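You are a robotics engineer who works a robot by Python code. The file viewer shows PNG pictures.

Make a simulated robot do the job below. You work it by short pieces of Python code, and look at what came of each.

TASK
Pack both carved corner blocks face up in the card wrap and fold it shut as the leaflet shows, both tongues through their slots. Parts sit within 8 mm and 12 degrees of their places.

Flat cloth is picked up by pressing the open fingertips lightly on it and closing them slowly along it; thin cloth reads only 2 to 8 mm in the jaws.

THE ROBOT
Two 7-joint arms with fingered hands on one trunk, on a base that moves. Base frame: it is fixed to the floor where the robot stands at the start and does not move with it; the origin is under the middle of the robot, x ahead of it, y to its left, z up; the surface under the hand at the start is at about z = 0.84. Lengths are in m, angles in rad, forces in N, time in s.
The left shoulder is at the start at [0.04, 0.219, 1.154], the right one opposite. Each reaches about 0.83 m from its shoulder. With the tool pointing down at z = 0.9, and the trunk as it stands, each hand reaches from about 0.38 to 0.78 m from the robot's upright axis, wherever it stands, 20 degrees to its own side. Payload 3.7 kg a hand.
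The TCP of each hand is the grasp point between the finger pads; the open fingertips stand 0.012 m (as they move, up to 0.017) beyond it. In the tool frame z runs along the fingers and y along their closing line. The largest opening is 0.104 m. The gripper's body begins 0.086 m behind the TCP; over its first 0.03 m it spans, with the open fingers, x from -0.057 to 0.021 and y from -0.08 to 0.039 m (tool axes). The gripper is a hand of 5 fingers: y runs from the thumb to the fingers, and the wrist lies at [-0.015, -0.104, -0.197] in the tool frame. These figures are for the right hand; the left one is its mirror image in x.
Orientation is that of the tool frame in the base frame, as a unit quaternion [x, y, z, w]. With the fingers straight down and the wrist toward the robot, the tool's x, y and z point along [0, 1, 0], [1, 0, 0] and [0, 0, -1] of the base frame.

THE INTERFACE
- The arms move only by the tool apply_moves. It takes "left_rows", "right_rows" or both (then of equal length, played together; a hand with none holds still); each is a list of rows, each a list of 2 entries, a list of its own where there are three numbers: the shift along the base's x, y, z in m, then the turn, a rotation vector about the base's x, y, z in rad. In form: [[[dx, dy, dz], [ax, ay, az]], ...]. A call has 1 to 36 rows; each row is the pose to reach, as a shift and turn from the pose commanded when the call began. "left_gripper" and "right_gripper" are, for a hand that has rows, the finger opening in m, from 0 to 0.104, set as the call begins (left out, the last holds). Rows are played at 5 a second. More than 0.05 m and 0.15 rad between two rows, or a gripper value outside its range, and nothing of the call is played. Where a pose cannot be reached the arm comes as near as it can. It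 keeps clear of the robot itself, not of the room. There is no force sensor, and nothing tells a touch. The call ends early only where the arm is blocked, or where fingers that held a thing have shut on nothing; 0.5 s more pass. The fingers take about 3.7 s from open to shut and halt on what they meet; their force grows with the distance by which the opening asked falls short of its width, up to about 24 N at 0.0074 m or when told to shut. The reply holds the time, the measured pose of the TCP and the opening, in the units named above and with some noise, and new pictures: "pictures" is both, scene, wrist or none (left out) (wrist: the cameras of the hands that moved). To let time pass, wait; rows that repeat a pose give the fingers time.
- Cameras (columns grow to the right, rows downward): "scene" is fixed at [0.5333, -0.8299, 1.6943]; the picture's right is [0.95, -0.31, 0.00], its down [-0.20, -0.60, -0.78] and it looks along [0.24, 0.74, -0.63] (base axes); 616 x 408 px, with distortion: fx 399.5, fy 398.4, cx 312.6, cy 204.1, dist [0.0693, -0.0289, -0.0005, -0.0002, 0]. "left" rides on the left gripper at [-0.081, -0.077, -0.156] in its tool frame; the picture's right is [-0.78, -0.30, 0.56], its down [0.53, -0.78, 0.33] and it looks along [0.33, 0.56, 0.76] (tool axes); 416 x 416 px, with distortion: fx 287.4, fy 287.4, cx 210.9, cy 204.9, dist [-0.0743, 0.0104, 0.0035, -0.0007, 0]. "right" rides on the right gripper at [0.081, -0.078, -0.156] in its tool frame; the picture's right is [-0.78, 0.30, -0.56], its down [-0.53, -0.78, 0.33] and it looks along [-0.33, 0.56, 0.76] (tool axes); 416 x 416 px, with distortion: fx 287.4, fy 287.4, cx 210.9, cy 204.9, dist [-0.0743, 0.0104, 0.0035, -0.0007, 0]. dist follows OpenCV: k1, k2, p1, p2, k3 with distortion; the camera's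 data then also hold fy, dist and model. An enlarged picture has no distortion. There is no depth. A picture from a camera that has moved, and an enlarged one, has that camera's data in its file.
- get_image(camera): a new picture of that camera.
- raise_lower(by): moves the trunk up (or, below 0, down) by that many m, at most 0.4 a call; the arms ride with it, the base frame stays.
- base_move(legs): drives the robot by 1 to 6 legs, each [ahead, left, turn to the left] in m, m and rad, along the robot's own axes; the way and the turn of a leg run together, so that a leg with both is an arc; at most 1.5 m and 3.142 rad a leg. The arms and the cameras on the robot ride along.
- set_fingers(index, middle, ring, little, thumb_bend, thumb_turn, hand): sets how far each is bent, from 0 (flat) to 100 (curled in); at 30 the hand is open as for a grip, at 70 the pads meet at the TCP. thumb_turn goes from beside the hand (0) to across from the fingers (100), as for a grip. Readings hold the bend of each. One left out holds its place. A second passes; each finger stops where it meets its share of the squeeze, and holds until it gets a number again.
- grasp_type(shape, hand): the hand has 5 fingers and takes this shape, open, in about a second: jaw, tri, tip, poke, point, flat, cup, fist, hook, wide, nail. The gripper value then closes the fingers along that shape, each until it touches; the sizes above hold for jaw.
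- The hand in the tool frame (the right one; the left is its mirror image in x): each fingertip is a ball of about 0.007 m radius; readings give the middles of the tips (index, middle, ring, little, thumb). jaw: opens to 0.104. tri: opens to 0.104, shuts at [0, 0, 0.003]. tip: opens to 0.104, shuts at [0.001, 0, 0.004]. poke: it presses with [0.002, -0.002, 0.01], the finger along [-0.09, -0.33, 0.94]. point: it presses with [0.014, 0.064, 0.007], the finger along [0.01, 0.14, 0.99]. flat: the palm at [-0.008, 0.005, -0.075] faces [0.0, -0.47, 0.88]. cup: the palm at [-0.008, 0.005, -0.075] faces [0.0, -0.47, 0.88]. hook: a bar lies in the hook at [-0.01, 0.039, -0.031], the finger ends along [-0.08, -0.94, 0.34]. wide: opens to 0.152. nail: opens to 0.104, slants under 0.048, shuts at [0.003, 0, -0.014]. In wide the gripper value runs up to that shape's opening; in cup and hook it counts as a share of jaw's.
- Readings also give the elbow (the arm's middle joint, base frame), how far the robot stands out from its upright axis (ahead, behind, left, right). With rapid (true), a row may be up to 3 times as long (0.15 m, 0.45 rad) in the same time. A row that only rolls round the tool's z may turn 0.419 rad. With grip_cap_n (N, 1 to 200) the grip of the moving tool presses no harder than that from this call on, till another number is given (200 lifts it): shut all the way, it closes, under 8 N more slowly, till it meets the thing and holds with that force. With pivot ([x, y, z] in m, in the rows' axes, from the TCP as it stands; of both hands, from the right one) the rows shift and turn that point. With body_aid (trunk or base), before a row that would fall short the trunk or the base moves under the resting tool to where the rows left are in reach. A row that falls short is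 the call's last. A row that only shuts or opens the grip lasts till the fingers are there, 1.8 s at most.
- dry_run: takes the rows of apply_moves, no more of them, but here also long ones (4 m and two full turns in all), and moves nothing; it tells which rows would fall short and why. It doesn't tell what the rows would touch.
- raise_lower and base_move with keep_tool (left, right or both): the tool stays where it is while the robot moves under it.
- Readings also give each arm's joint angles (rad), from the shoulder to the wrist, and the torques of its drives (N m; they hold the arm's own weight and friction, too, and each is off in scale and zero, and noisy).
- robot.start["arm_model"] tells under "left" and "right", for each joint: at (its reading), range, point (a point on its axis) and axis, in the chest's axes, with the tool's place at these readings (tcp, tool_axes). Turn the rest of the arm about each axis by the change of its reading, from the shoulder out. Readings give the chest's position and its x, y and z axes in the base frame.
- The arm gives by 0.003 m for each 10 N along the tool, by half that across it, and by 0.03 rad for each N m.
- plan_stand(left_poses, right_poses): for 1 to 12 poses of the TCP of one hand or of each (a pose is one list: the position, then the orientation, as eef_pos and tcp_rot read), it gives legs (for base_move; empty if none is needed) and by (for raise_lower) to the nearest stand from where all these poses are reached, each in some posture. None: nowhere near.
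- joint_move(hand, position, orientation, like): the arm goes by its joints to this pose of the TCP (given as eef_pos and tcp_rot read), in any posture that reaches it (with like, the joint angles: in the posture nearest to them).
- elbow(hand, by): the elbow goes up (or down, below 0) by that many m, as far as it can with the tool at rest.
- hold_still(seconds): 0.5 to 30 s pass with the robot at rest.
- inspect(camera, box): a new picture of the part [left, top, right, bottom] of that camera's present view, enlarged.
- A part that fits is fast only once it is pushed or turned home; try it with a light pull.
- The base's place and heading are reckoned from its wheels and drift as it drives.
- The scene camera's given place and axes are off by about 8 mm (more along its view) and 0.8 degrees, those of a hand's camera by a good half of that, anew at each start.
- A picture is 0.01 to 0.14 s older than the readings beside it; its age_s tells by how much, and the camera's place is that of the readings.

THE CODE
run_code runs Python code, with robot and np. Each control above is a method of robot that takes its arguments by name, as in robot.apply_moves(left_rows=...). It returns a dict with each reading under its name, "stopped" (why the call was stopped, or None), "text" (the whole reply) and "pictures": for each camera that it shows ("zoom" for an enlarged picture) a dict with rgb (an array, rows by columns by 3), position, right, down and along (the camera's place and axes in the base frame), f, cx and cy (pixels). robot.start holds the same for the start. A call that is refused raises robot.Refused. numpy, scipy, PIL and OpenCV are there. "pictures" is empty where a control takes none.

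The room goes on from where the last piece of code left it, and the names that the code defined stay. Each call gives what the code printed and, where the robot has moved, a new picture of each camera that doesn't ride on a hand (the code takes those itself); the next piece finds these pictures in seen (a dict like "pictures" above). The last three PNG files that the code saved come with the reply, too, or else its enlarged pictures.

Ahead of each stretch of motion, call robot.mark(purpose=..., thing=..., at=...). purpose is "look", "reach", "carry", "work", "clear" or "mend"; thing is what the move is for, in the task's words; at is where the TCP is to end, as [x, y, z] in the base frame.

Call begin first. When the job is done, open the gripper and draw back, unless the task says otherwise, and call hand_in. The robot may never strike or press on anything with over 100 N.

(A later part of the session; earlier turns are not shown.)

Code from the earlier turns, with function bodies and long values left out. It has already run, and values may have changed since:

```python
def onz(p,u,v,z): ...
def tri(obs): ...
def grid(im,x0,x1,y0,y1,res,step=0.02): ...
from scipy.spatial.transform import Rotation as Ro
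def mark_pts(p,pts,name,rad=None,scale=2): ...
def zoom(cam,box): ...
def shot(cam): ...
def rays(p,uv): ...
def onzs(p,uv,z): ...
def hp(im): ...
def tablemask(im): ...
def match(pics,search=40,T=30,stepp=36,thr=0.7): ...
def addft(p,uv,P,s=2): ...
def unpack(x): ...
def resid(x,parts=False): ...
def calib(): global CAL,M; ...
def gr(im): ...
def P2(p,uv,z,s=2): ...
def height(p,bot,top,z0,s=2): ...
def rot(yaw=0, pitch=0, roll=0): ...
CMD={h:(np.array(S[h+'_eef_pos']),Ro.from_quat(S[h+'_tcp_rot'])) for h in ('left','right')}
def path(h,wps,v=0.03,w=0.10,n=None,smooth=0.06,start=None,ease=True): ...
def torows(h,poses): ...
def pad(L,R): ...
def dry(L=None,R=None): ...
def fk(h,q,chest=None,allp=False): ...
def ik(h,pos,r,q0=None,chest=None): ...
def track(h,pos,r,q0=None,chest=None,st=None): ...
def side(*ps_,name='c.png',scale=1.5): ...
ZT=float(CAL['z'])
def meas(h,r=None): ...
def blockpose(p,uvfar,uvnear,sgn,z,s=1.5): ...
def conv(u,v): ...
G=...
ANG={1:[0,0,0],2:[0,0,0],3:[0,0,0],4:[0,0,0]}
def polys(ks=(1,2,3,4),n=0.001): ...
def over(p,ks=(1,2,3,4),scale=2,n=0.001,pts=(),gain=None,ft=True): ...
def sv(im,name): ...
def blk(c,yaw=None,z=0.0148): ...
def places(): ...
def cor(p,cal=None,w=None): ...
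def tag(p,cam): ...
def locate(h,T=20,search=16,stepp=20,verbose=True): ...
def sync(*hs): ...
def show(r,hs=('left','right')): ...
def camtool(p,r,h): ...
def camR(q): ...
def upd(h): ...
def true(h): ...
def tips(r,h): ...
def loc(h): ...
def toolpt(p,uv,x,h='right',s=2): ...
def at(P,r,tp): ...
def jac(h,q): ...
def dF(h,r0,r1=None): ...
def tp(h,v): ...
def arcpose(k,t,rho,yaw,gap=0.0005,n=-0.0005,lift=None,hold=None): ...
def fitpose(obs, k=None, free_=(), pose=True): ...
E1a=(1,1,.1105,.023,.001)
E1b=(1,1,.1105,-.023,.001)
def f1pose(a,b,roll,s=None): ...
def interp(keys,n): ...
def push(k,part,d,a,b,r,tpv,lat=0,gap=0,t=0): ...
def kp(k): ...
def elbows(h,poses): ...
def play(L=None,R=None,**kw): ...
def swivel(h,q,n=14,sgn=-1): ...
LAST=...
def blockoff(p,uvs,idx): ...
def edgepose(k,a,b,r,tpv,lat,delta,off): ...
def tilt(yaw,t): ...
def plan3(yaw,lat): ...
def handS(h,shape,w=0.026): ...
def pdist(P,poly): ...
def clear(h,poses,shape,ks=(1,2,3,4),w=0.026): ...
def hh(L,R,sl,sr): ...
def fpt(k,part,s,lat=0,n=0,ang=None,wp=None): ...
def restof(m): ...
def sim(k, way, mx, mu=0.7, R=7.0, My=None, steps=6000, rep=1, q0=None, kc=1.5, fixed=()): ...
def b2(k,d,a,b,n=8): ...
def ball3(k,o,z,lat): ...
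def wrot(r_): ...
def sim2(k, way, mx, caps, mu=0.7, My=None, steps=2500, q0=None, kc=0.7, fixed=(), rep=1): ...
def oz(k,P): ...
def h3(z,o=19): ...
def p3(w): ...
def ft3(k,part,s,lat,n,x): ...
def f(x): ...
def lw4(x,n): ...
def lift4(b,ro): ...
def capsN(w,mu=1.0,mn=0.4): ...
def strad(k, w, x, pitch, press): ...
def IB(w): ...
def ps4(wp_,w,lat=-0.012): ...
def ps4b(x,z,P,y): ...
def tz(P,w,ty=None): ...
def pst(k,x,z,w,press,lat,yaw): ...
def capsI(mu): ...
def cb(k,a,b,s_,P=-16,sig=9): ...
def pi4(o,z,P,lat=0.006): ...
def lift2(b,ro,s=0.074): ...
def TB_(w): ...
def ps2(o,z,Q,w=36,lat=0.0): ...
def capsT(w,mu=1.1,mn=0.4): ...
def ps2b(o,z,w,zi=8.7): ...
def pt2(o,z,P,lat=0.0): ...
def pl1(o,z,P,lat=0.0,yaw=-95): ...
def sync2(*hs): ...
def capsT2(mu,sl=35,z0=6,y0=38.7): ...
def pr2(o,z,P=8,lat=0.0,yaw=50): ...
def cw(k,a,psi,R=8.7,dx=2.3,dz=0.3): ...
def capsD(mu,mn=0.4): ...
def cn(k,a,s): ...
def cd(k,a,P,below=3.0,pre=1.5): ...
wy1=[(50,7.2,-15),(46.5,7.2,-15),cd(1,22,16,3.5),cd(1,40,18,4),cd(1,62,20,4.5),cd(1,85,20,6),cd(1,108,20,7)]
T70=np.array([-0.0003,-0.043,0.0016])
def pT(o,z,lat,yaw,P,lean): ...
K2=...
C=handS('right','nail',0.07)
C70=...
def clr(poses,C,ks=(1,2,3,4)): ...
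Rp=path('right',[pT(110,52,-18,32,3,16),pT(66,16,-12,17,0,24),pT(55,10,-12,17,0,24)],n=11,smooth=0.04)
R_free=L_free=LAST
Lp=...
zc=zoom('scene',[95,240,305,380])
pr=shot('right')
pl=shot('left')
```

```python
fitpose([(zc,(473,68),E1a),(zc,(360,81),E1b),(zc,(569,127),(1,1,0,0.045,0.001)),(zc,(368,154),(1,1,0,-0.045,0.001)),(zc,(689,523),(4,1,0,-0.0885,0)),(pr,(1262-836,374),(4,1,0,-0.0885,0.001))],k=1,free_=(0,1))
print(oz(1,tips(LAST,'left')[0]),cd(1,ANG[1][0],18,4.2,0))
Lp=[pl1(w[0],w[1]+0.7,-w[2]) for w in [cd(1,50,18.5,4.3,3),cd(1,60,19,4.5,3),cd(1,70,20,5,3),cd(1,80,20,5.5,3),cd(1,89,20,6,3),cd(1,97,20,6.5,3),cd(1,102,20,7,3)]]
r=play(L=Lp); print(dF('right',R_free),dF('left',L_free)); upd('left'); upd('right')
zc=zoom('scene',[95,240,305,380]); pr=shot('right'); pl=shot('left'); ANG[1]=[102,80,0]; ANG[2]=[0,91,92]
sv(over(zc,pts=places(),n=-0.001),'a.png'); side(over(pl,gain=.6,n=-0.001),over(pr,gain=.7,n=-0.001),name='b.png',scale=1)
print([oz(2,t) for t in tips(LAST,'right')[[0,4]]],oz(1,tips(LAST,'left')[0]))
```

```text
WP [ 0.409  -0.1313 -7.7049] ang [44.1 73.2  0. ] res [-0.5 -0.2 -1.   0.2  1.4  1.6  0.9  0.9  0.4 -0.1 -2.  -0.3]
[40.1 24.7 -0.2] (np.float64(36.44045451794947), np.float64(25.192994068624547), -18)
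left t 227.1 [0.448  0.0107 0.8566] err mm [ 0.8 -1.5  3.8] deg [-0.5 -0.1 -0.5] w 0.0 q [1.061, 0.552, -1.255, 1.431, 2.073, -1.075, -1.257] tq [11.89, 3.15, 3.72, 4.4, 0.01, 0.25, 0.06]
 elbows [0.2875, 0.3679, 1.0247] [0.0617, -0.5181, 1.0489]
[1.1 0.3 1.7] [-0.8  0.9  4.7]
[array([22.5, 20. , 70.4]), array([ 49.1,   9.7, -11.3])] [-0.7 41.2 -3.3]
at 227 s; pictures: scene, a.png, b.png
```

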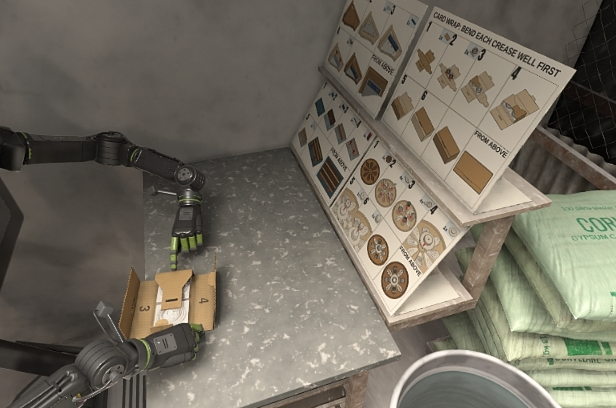

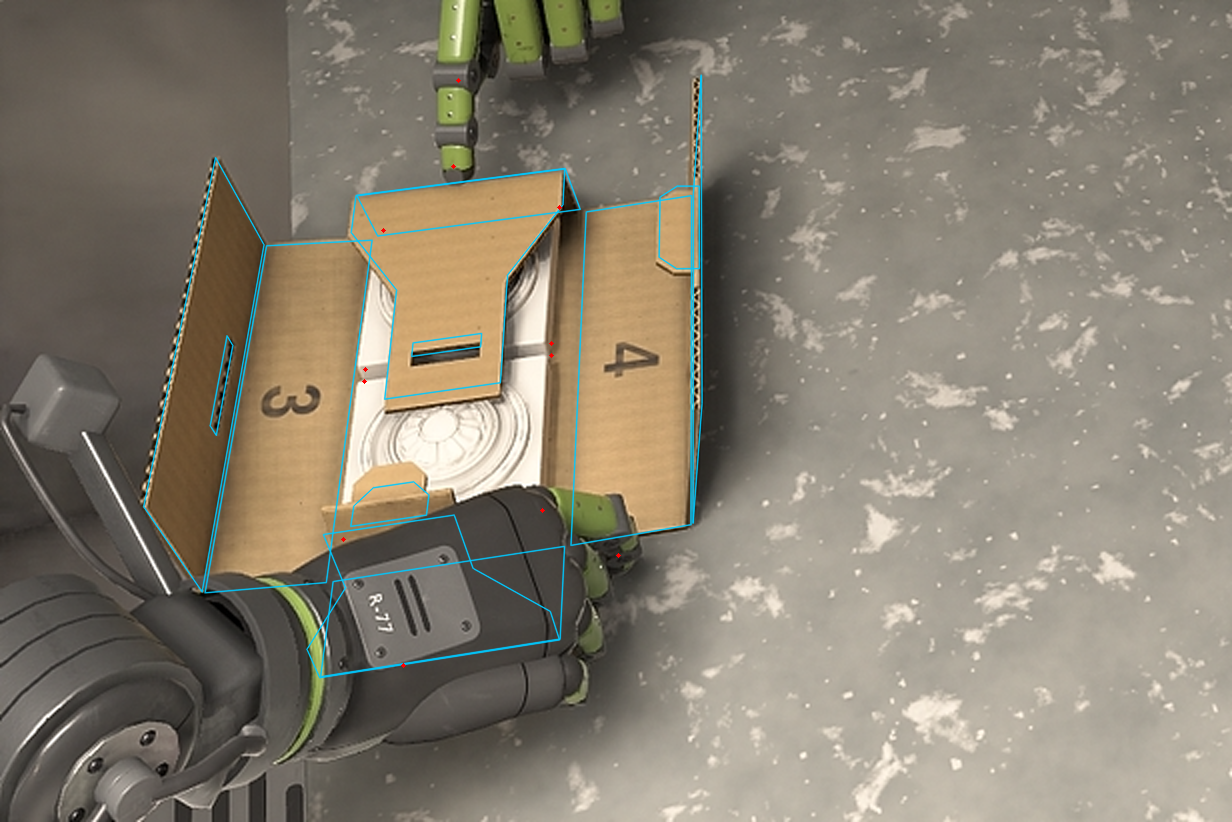

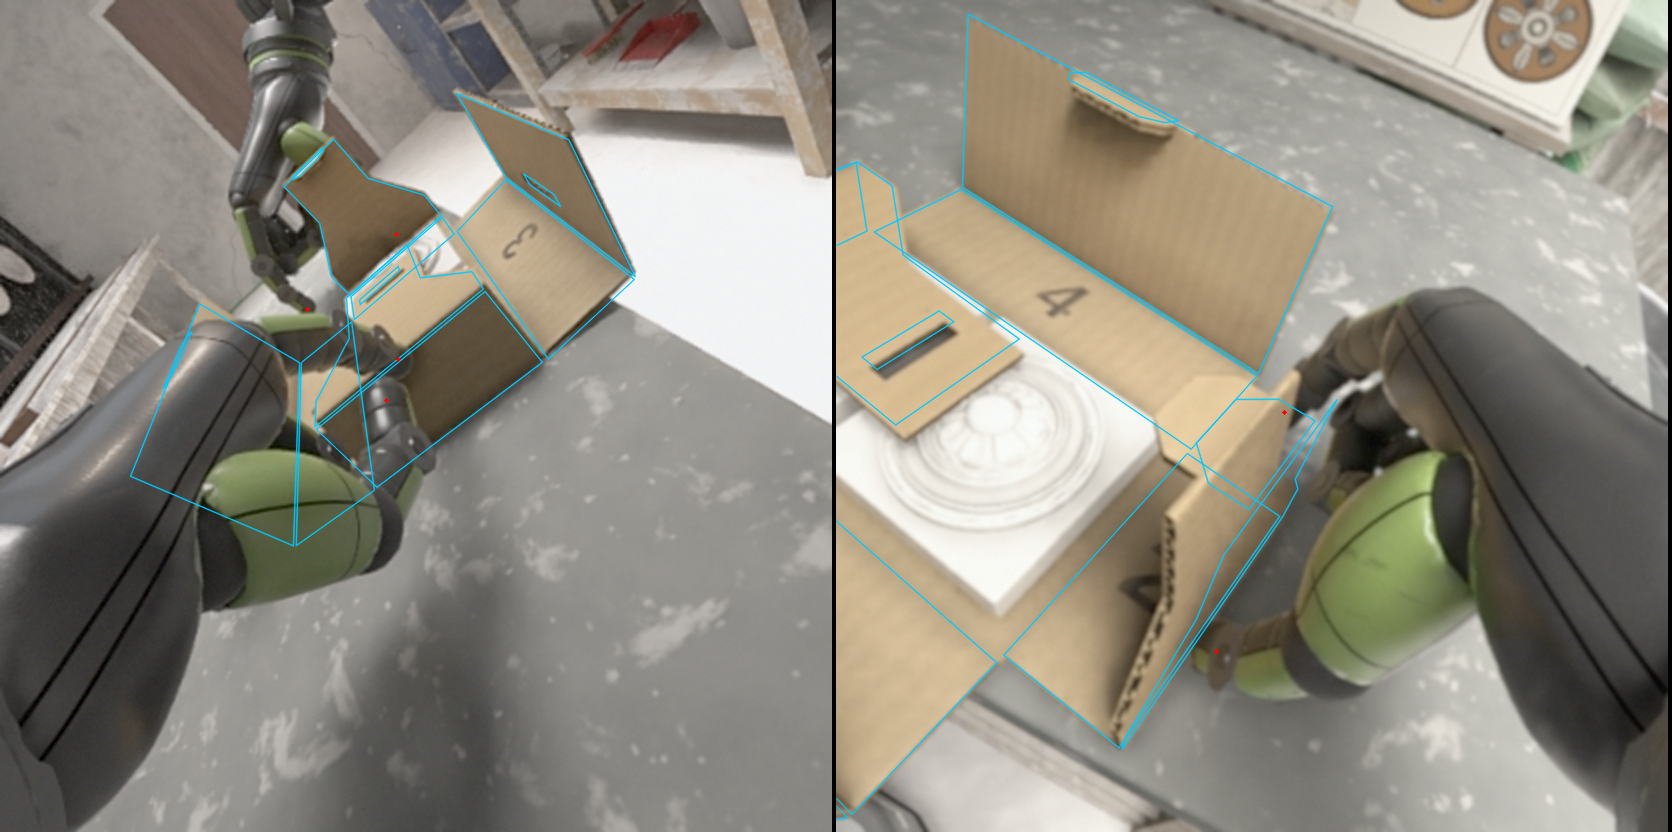

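```python
fitpose([(zc,(499,396),(1,1,0.1105,0.023,-0.001)),(zc,(385,409),(1,1,0.1105,-0.023,-0.001)),(zc,(563,170),(1,1,0,0.045,-0.001)),(zc,(354,196),(1,1,0,-0.045,-0.001)),(zc,(689,525),(4,1,0,-0.0885,0)),(pr,(1257-836,376),(4,1,0,-0.0885,0.001)),(pr,(1022-836,353),(1,1,0.1105,0.023,-0.001)),(pr,(903-836,436),(1,1,0.1105,-0.023,-0.001))],k=1,free_=(0,1))
fitpose([(zc,(453,490),(2,1,0.0887,0.023,0)),(zc,(322,508),(2,1,0.0887,-0.023,0)),(pr,(1171-836,515),(2,1,0.0887,-0.023,0)),(pr,(1120-836,745),(2,1,0,-0.045,0))],k=2,free_=(0,1),pose=False)
z1=zoom('scene',[160,258,190,278]); zl=zoom('left',[160,140,240,220]); sv(over(z1,ks=(),gain=.6),'a.png'); sv(over(zl,ks=(),gain=.5),'b.png')
print(oz(1,tips(LAST,'left')[0]),LAST['left_fingertips'][0],oz(2,tips(LAST,'right')[4]))
```

```text
WP [ 0.4084 -0.1321 -7.7633] ang [102.7  82.2   0. ] res [ 0.9 -1.3  0.4  0.1  0.1  0.5  0.1  0.8 -0.1 -0.  -0.   0.4 -0.3 -0.  -0.6  0.9]
WP [ 0.4084 -0.1321 -7.7633] ang [ 3.5 93.9 92. ] res [ 0.1 -0.7  0.5 -0.3  0.6  0.6 -0.1  1.1]
[ 0.2 41.2 -2.9] [-0.0148, 0.0656, -0.0007] [ 48.3   9.7 -10.7]
at 227 s; pictures: a.png, b.png
```

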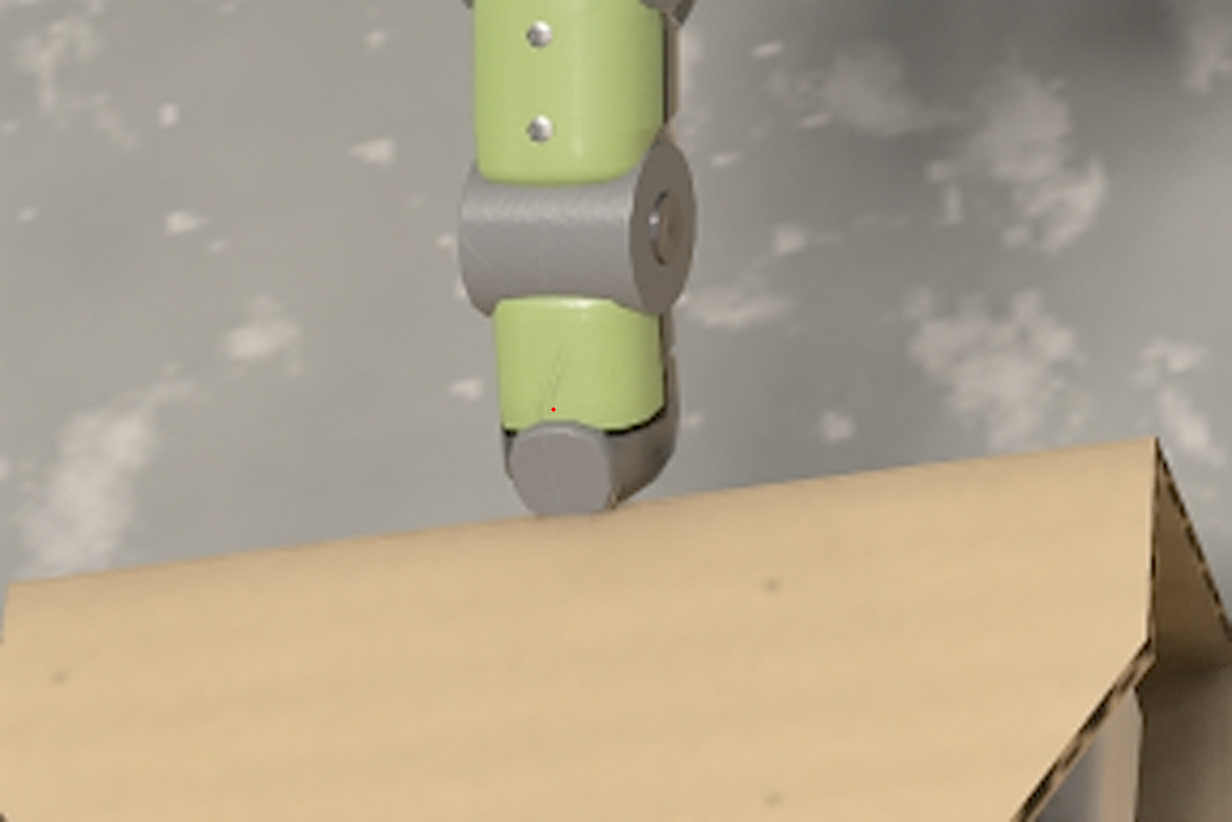

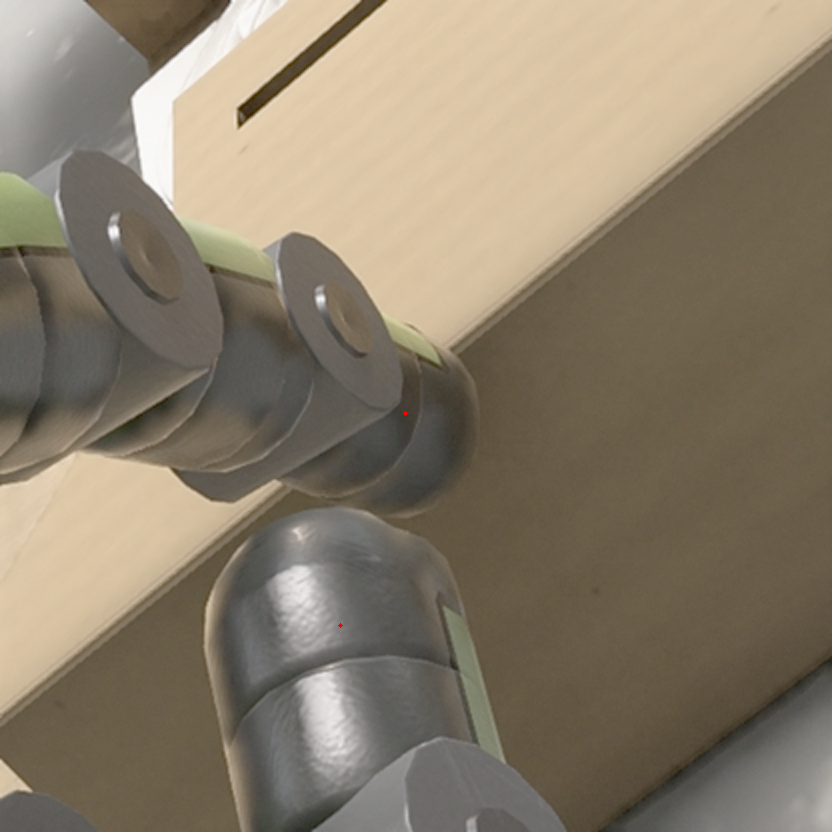

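```python
print(oz(2,CMD['right'][0]+CMD['right'][1].apply(T70)))
K2=[(45.8,9.3,-11,17,0,24),(44.6,19,-11,17,2,22),(38.5,30,-11,22,6,17),(25.8,41.2,-11,42,15,9),(10.3,46.7,-11,76,25,0)]
Rp=[pT(*k) for k in interp(K2[:3],5)]+[pT(*k) for k in interp(K2[2:4],4)]
robot.mark(purpose='work',thing='flap 2',at=pT(*K2[-1])[0].tolist())
r=play(R=Rp); print(dF('right',R_free),dF('left',L_free)); upd('left'); upd('right')
zc=zoom('scene',[95,240,305,380]); pr=shot('right'); pl=shot('left'); ANG[2]=[53,81,92]
sv(over(zc,pts=places(),n=-0.001),'a.png'); side(over(pl,gain=.6,n=-0.001),over(pr,gain=.7,n=-0.001),name='b.png',scale=1)
print([oz(2,t) for t in tips(LAST,'right')[[0,4]]],oz(1,tips(LAST,'left')[0]))
```

```text
[ 45.7   9.3 -11.6]
right t 229.5 [ 0.4151 -0.224   0.897 ] err mm [-0.5 -1.3 -0.7] deg [-0.1 -0.  -0.2] w 0.0708 q [0.087, 1.33, -0.389, 2.231, 1.086, -0.476, 0.265] tq [3.39, 7.17, 3.84, 3.53, -0.02, 1.44, 0.03]
 elbows [0.2863, 0.3696, 1.025] [0.0677, -0.525, 1.0734]
[-0.4 -2.   0.5] [-1.9 -0.5  7.5]
[array([-26.1,  70.8,  50.3]), array([28.7, 40.8, -8.5])] [-0.3 41.8 -1.1]
at 230 s; pictures: scene, a.png, b.png
```

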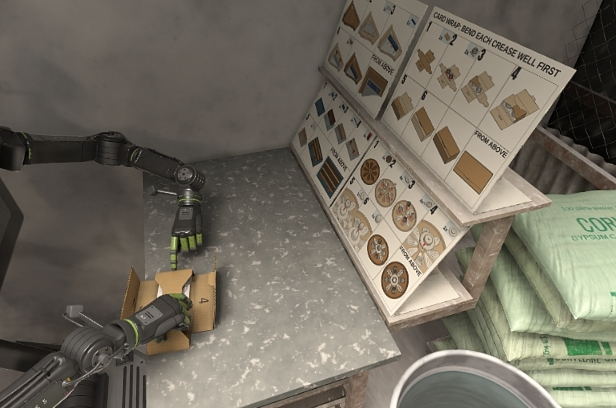

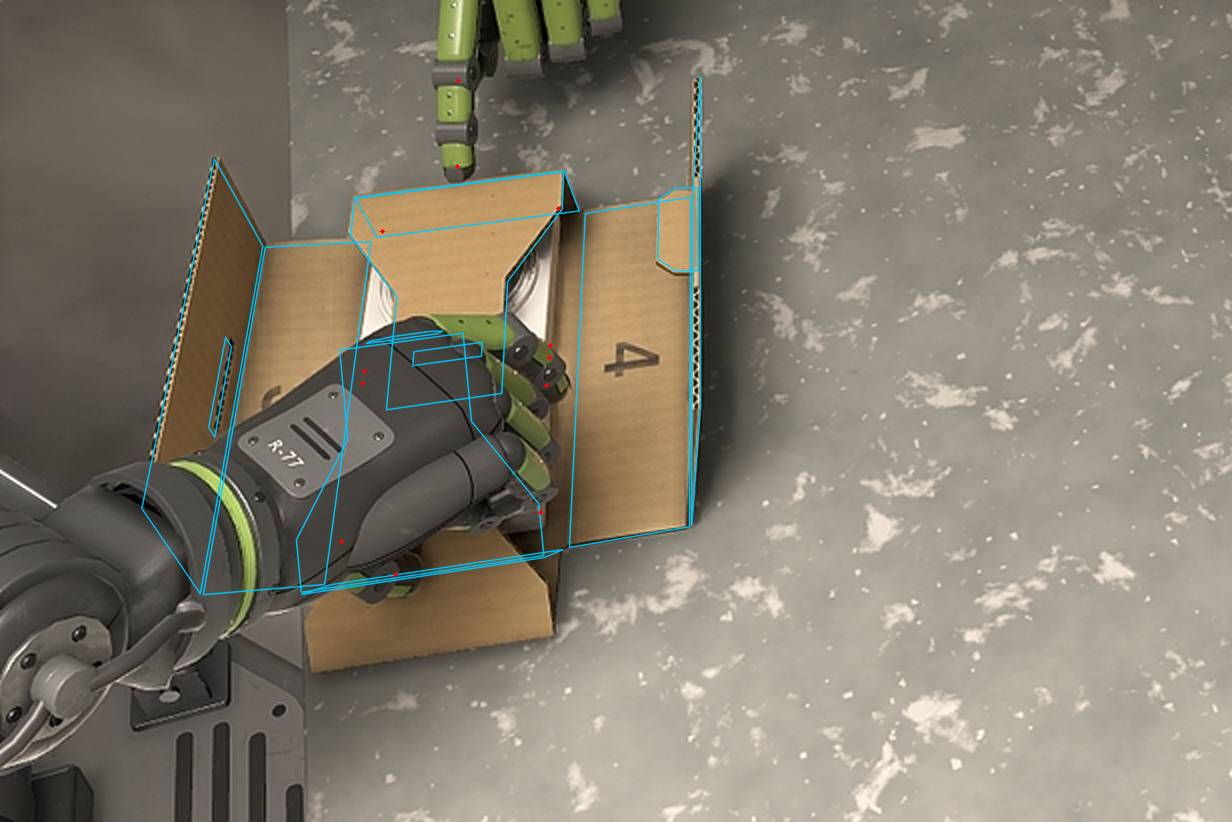

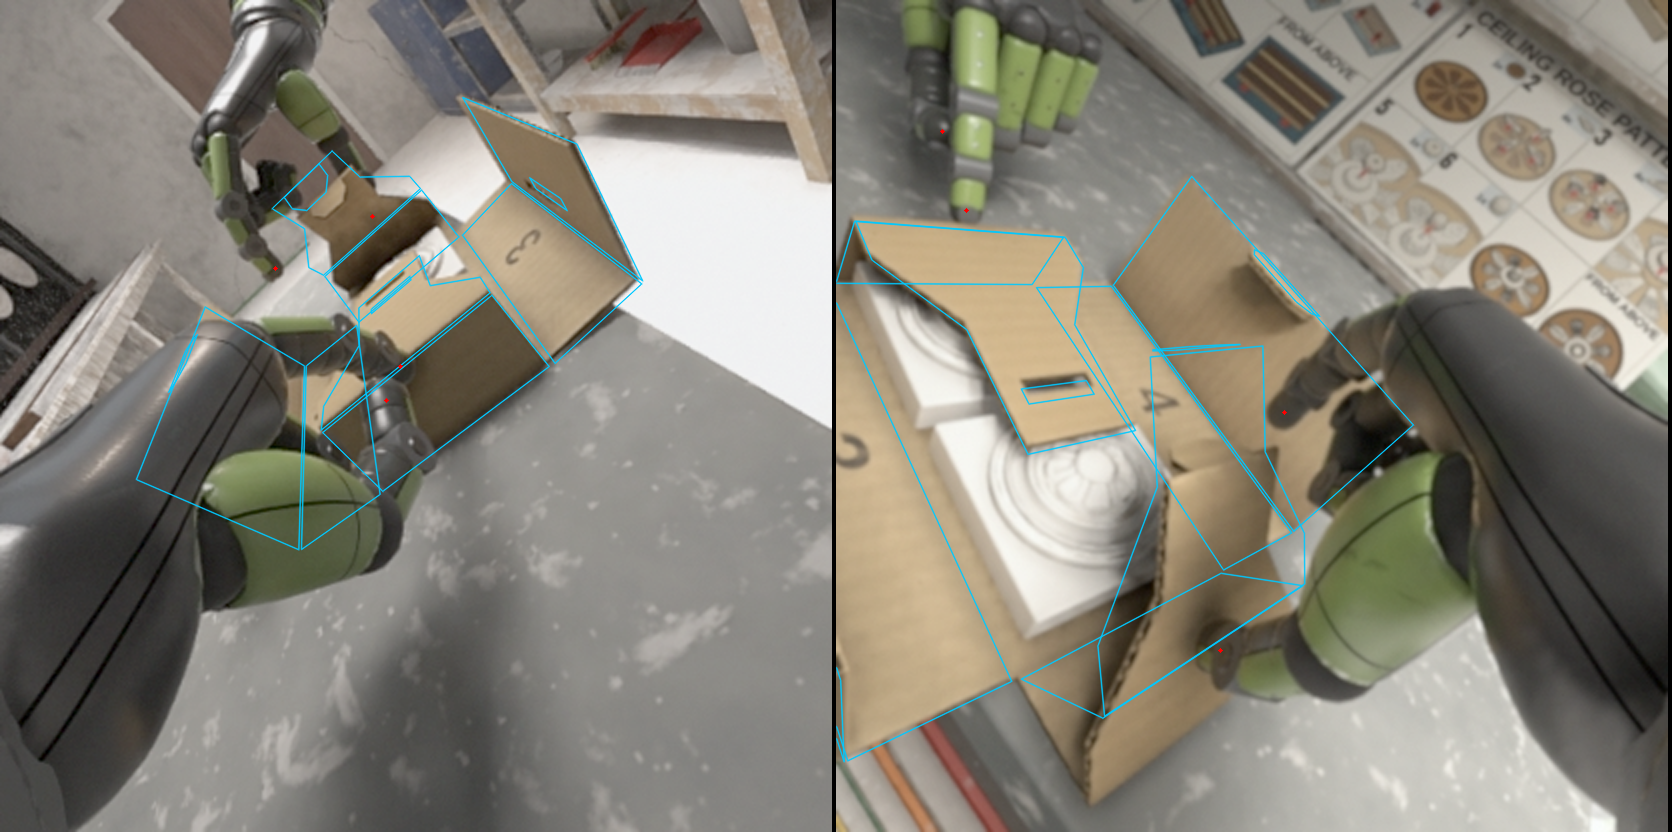

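```python
ANG[2]=[12,110,92]
fitpose([(zc,(554,634),(2,1,0,0.045,-0.001)),(zc,(311,670),(2,1,0,-0.045,-0.001)),(pr,(1171-836,475),(2,1,0.0887,-0.023,-0.001)),(pr,(1278-836,447),(2,1,0.0887,0.023,-0.001)),(pr,(1091-836,803),(2,1,0,-0.045,-0.001))],k=2,free_=(0,1),pose=False)
TP=np.array([0.0005,0,0.003])
def pP(o,z,lean,lat=0): return at(ball3(2,o,z,lat/1e3),wrot(rot(0,0,lean)),TP)
Rp=path('right',[pT(50,47,-16,26,9,13),pP(64,66,14)],n=9,smooth=0.05)
ANG[2]=[7,78,92]; clr(Rp,C70,(2,4))
robot.mark(purpose='mend',thing='flap 2',at=pP(46,66,12)[0].tolist())
r=play(R=Rp); r=robot.grasp_type(shape='tip',hand='right'); LAST=r; loc('right'); R_free=LAST
zc=zoom('scene',[95,240,305,380]); pr=shot('right'); pl=shot('left')
sv(over(zc,pts=places(),n=-0.001),'a.png'); side(over(pl,gain=.6,n=0),over(pr,gain=.7,n=0),name='b.png',scale=1)
print([oz(2,t) for t in tips(LAST,'right')[[0,4]]],oz(1,tips(LAST,'left')[0]),dF('left',L_free),np.array(LAST['right_fingertips']))
```

```text
WP [ 0.4084 -0.1321 -7.7633] ang [  8.4 117.7  92. ] res [ 0.1 -1.2  0.9 -0.5 -0.4  1.7 -0.3 -0.1  1.7 -0.2]
 clr 2 [-2, -2, -7, -4, 1, 6, 12, 17, 18]
 clr 4 [49, 46, 42, 45, 52, 60, 69, 78, 81]
 tab [35, 36, 38, 42, 46, 50, 55, 59, 59]
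right t 231.9 [ 0.3869 -0.2818  0.9095] err mm [-0.7  2.6  1.1] deg [ 0.3  0.4 -0.2] w 0.0707 q [-0.03, 1.375, -0.117, 2.372, 0.894, -1.068, 1.131] tq [2.93, 8.53, 3.61, 1.73, -0.42, 0.89, -0.11]
 elbows [0.286, 0.3684, 1.0236] [0.0564, -0.5289, 1.0917]
right locate n 142 mm [-2.8  0.8 -0.6] deg [-0.07 -0.02 -0.02] med res 0.06
right t 232.8 [ 0.3867 -0.2839  0.9091] err mm [-0.9  0.5  0.7] deg [0.2 0.  0. ] w 0.0972 q [-0.03, 1.375, -0.119, 2.372, 0.894, -1.068, 1.129] tq [3.08, 8.17, 3.57, 2.07, -0.52, 0.78, -0.07]
 tips [[0.4433, -0.2913, 0.9067], [0.3285, -0.2755, 0.9067]]
[array([64.6, 67.2, 56.1]), array([ 64.4,  67.1, -59.8])] [ 0.7 42.1 -1.1] [-1.9 -0.5  8.7] [[-0.0003  0.0571  0.0023]
 [-0.0078 -0.0032 -0.0468]
 [-0.026  -0.0066 -0.0547]
 [-0.0359 -0.0077 -0.0613]
 [-0.0001 -0.0588  0.0025]]
at 233 s; pictures: scene, a.png, b.png
```

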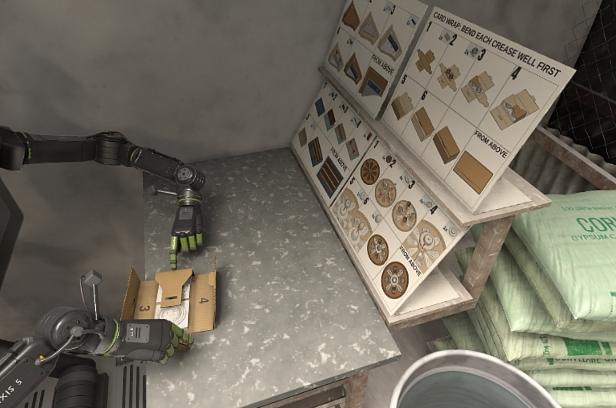

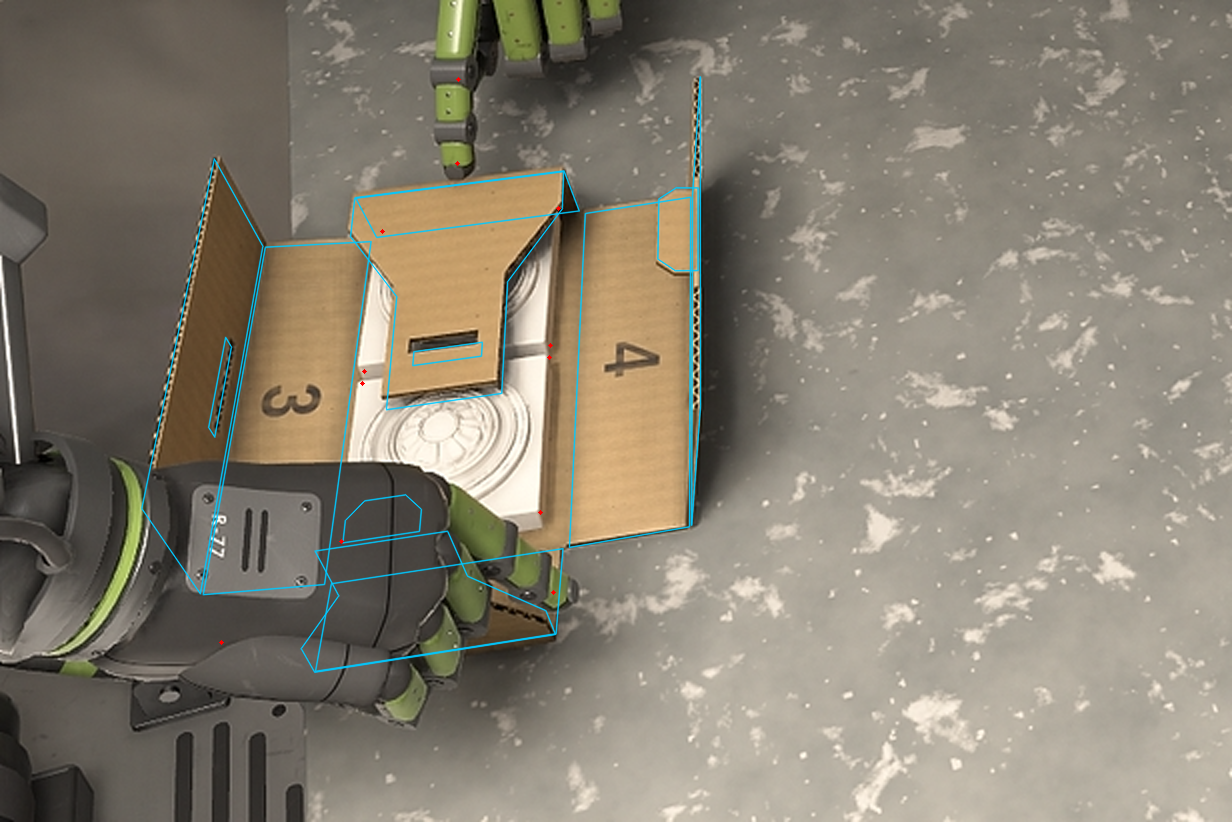

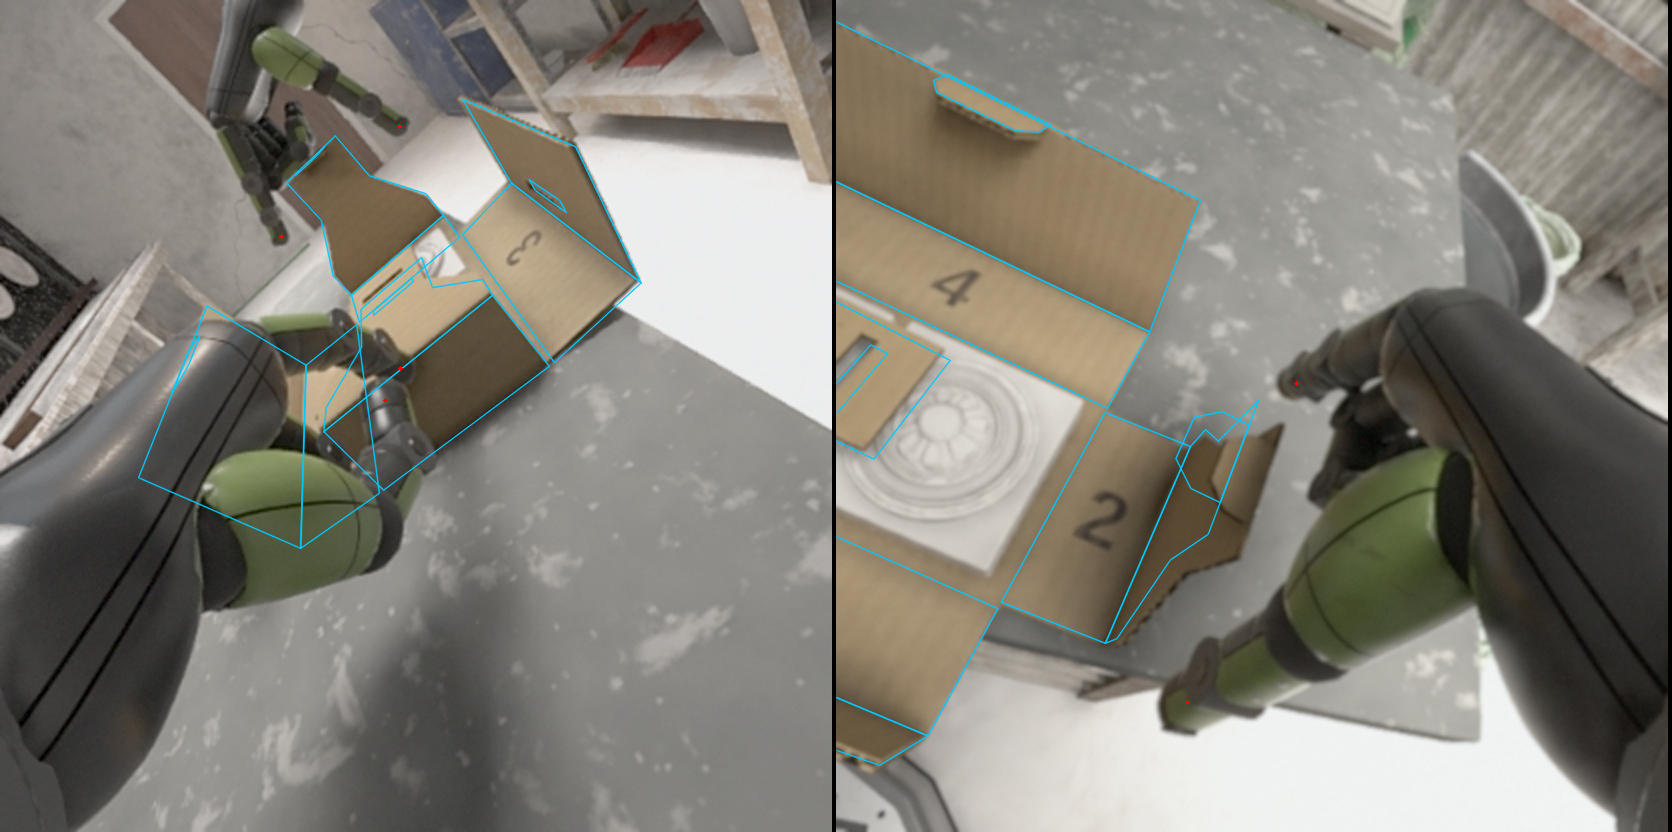

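```python
fitpose([(zc,(555,638),(2,1,0,0.045,-0.001)),(pr,(1241-836,557),(2,1,0.0887,-0.023,0)),(pr,(1282-836,424),(2,1,0.0887,0.023,0)),(pr,(1110-836,646),(2,1,0,-0.045,0)),(pr,(1184-836,578),(2,1,0.0547,-0.023,0))],k=2,free_=(0,1),pose=False)
fitpose([(zc,(497,380),(1,1,0.1105,0.023,-0.001)),(zc,(382,396),(1,1,0.1105,-0.023,-0.001)),(zc,(563,167),(1,1,0,0.045,-0.001)),(zc,(354,193),(1,1,0,-0.045,-0.001)),(pr,(937-836,350),(1,1,0.1105,0.023,-0.001)),(pr,(860-836,447),(1,1,0.1105,-0.023,-0.001))],k=1,free_=(0,1),pose=False)
sync2('right'); g=oz(2,fpt(2,1,0.0625)); print(g)
Rp=path('right',[pP(g[0],g[1],17)],n=5); clr(Rp[-1:],C70[:48],(2,))
cl=CMD['left']
robot.mark(purpose='reach',thing='neck of flap 2',at=Rp[-1][0].tolist())
r=play(L=[(cl[0]+[0,0,0.0015],cl[1])],R=Rp,rg=0.054); upd('right'); upd('left')
zr=zoom('right',[130,160,300,330]); zl=zoom('left',[100,20,220,140]); side(over(zl,gain=.6,n=0),over(zr,gain=.6,n=0),name='b.png',scale=1)
print([oz(2,t) for t in tips(LAST,'right')[[0,4]]],oz(1,tips(LAST,'left')[0]),dF('left',L_free),np.array(LAST['right_fingertips'])[[0,4]])
```

```text
WP [ 0.4084 -0.1321 -7.7633] ang [ 1.4 76.3 92. ] res [ 0.8  1.  -0.4 -0.3  0.6 -0.1 -2.1 -0.6  0.9 -1.9]
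WP [ 0.4084 -0.1321 -7.7633] ang [98.  84.4  0. ] res [ 0.9 -0.3  0.7 -0.2  0.1 -0.9  0.3 -0.6  1.6 -0.8  0.6  0.3]
[55.  62.1 -0. ]
 clr 2 [6]
 tab [82]
left t 234.3 [0.4457 0.0093 0.858 ] err mm [-1.6 -3.   3.7] deg [-0.9  0.1 -0.6] w 0.0961 q [1.061, 0.55, -1.251, 1.431, 2.077, -1.077, -1.258] tq [11.63, 3.53, 2.91, 3.55, -0.61, 0.25, 0.03]
right t 234.3 [ 0.3885 -0.2768  0.9043] err mm [-0.3 -1.2 -0.1] deg [-0.2  0.  -0.2] w 0.0577 q [-0.051, 1.349, -0.119, 2.365, 0.878, -1.031, 1.14] tq [3.04, 7.78, 3.58, 2.44, -0.49, 0.83, -0.08]
 elbows [0.2864, 0.3698, 1.0258] [0.055, -0.5269, 1.0832]
[array([55.2, 61.7, 30.6]), array([ 55. ,  61.3, -39.8])] [ 2.  41.2 -0.1] [-1.9  0.4  7.3] [[-0.0003  0.0335  0.0037]
 [-0.0004 -0.0369  0.004 ]]
at 234 s; pictures: scene, b.png
```

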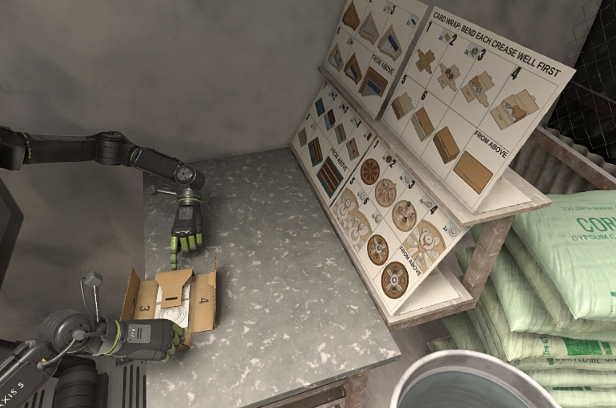

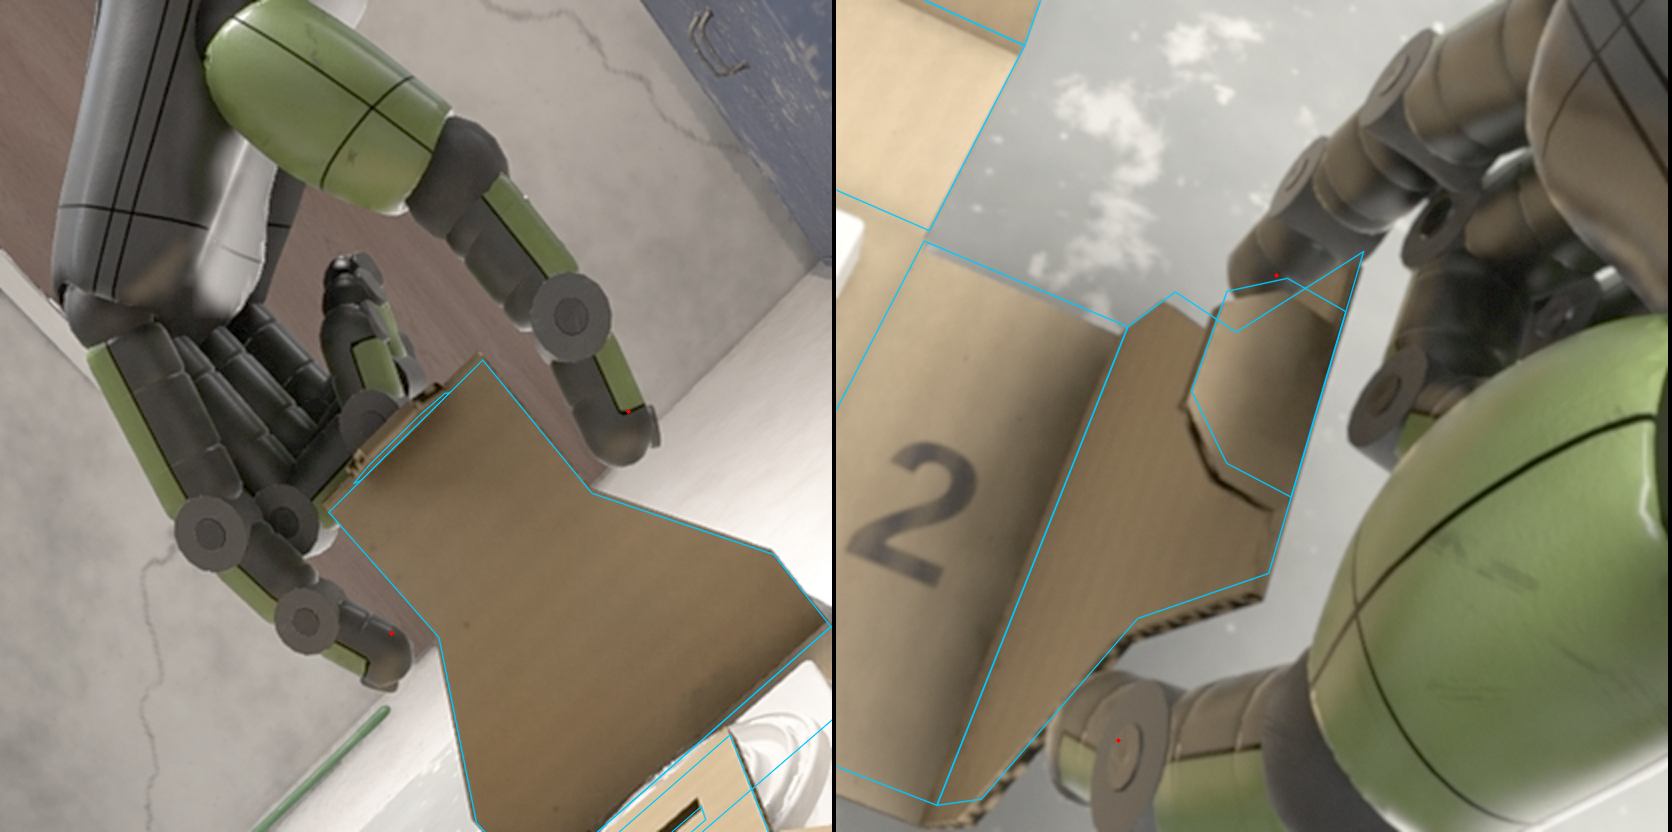

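```python
def T3(*ob): 
    X,e=tri([(cor(p),(u+.5)/2-.5,(v+.5)/2-.5) for p,u,v in ob]); return X
th=T3((zl,618,432),(zr,1100-836,748)); ix=T3((zl,378,655),(zr,1268-836,272))
e1=T3((zl,593,490),(zr,1131-836,638)); e2=T3((zl,481,354),(zr,1264-836,595)); e3=T3((zl,327,508),(zr,1362-836,258))
u_=(e2-e1)/np.linalg.norm(e2-e1); v_=e3-e2; v_-=u_*(v_@u_); v_/=np.linalg.norm(v_); n_=np.cross(v_,u_)
print(np.linalg.norm(e2-e1),np.linalg.norm(e3-e2),n_)
for X in (th,ix): print(np.round([(X-e1)@u_*1e3+54.7,(X-e2)@v_*1e3-23,(X-e2)@n_*1e3],1),oz(2,X))
print(oz(2,e1),oz(2,e2),oz(2,e3))
```

```text
0.034648770169104476 0.046803638425537614 [-0.1296 -0.9692 -0.2096]
[ 59.4 -36.6  -0.9] [ 53.6  59.2 -38.2]
[59.9 35.8 -0.2] [54.2 59.5 34.2]
[ 53.5  54.4 -24.6] [ 60.8  88.3 -24.6] [60.6 88.1 22.2]
at 234 s; pictures: none, as the robot has not moved
```

```python
pz=zoom('scene',[95,240,305,380]); pr=shot('right'); pl=shot('left')
sv(over(pz,(1,2,3,4)),'a.png'); sv(over(pr,(1,2)),'b.png'); sv(over(pl,(1,2)),'c.png')
import dis
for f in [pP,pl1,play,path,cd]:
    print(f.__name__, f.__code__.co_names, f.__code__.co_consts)
```

```text
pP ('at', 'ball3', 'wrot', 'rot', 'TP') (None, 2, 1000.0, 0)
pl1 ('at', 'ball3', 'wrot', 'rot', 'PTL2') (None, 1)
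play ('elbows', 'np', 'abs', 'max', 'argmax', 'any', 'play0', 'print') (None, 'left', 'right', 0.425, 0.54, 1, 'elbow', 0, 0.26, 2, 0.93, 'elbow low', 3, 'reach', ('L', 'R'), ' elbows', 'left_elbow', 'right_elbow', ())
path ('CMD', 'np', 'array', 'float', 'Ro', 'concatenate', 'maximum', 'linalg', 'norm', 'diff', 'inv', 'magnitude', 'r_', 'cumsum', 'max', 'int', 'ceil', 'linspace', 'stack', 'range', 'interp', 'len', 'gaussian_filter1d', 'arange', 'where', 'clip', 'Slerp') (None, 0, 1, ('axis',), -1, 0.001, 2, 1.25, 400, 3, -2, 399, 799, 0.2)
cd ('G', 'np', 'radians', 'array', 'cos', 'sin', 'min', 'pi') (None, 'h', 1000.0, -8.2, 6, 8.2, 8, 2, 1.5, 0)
at 234 s; pictures: a.png, b.png, c.png
```

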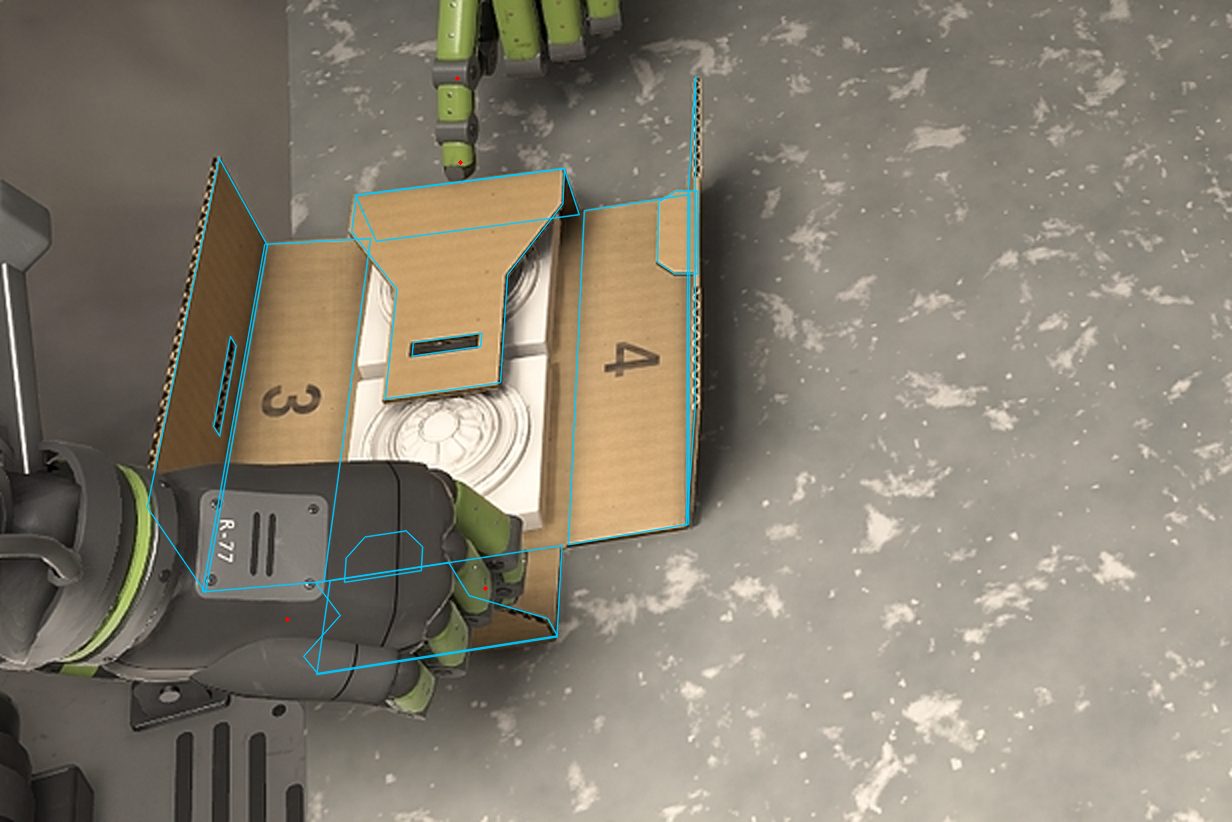

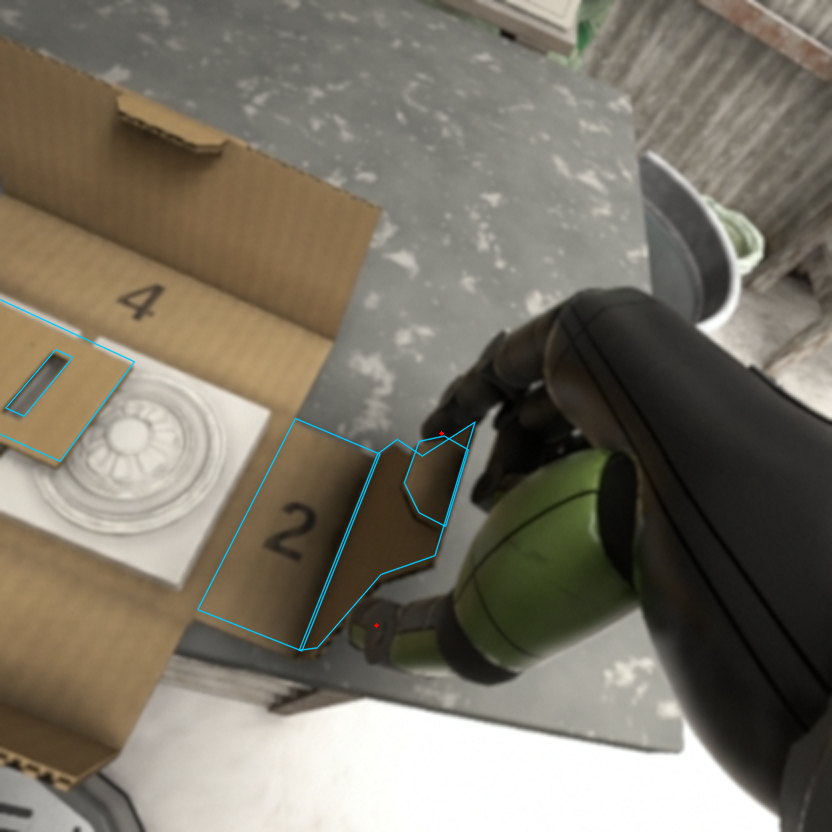

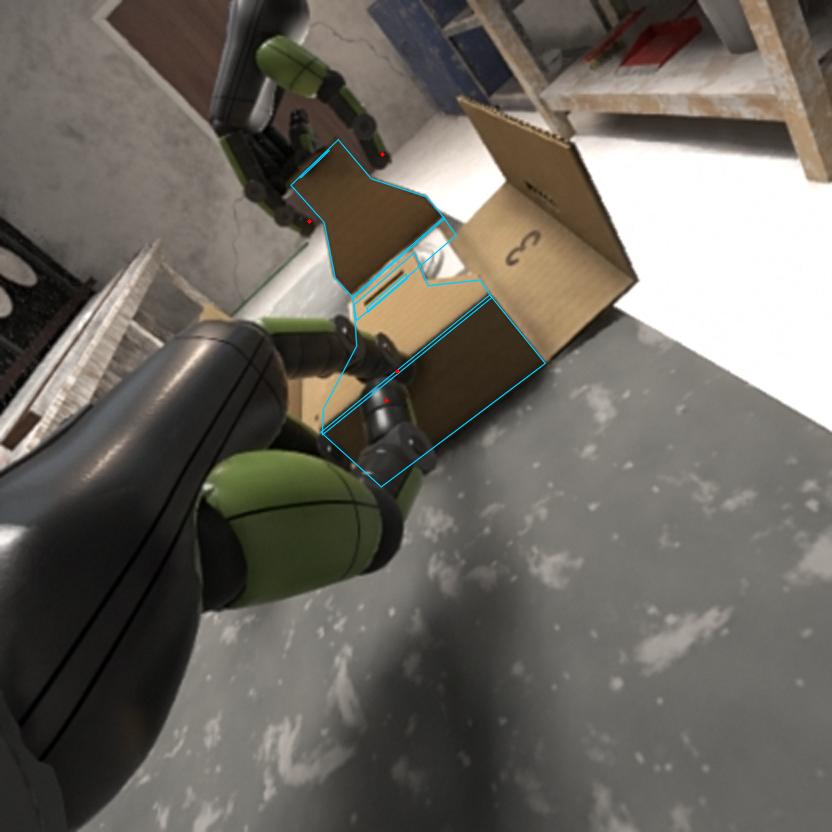

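```python
p0=pP(55.5,62.0,17,0)
print(p0[0], CMD['right'][0], oz(2,fpt(2,1,0.060)))
# keep the present lateral place
d=pP(55.5,62.0,17)[0]-pP(55,62.1,17)[0]
pg=(CMD['right'][0]+d,CMD['right'][1])
robot.mark(purpose='reach',thing='flap 2 of the card wrap',at=[float(v) for v in pg[0]])
R_free=dict(LAST)
r=play(None,[pg]*6,rg=0.036,grip_cap_n=5)
print(LAST['right_width'],LAST['right_fingertips'][0],LAST['right_fingertips'][4],LAST['right_bend'])
pz=zoom('scene',[95,240,305,380]); pr=shot('right'); pl=shot('left')
plz=zoom('left',[120,50,240,170]); prz=zoom('right',[140,190,280,330])
sv(over(pr,(1,2)),'a.png'); sv(over(prz,(2,),gain=2),'b.png'); sv(over(plz,(2,),gain=1.6),'c.png')
```

```text
[ 0.3888 -0.2761  0.9043] [ 0.3888 -0.2756  0.9044] [54.5 59.7 -0. ]
right t 236.4 [ 0.3865 -0.2769  0.9035] err mm [-2.3 -0.8 -0.8] deg [-0.2 -0.1 -0.2] w 0.0413 q [-0.049, 1.347, -0.12, 2.363, 0.878, -1.031, 1.136] tq [3.54, 7.61, 3.45, 2.17, -0.55, 0.84, -0.11]
 elbows [0.2864, 0.3698, 1.0258] [0.0579, -0.5312, 1.079]
0.0413 [0.0003, 0.0267, 0.0039] [0.0005, -0.0298, 0.0033] [55.0, 99.0, 100.0, 100.0, 53.0, 100.0]
at 236 s; pictures: scene, a.png, b.png, c.png
```

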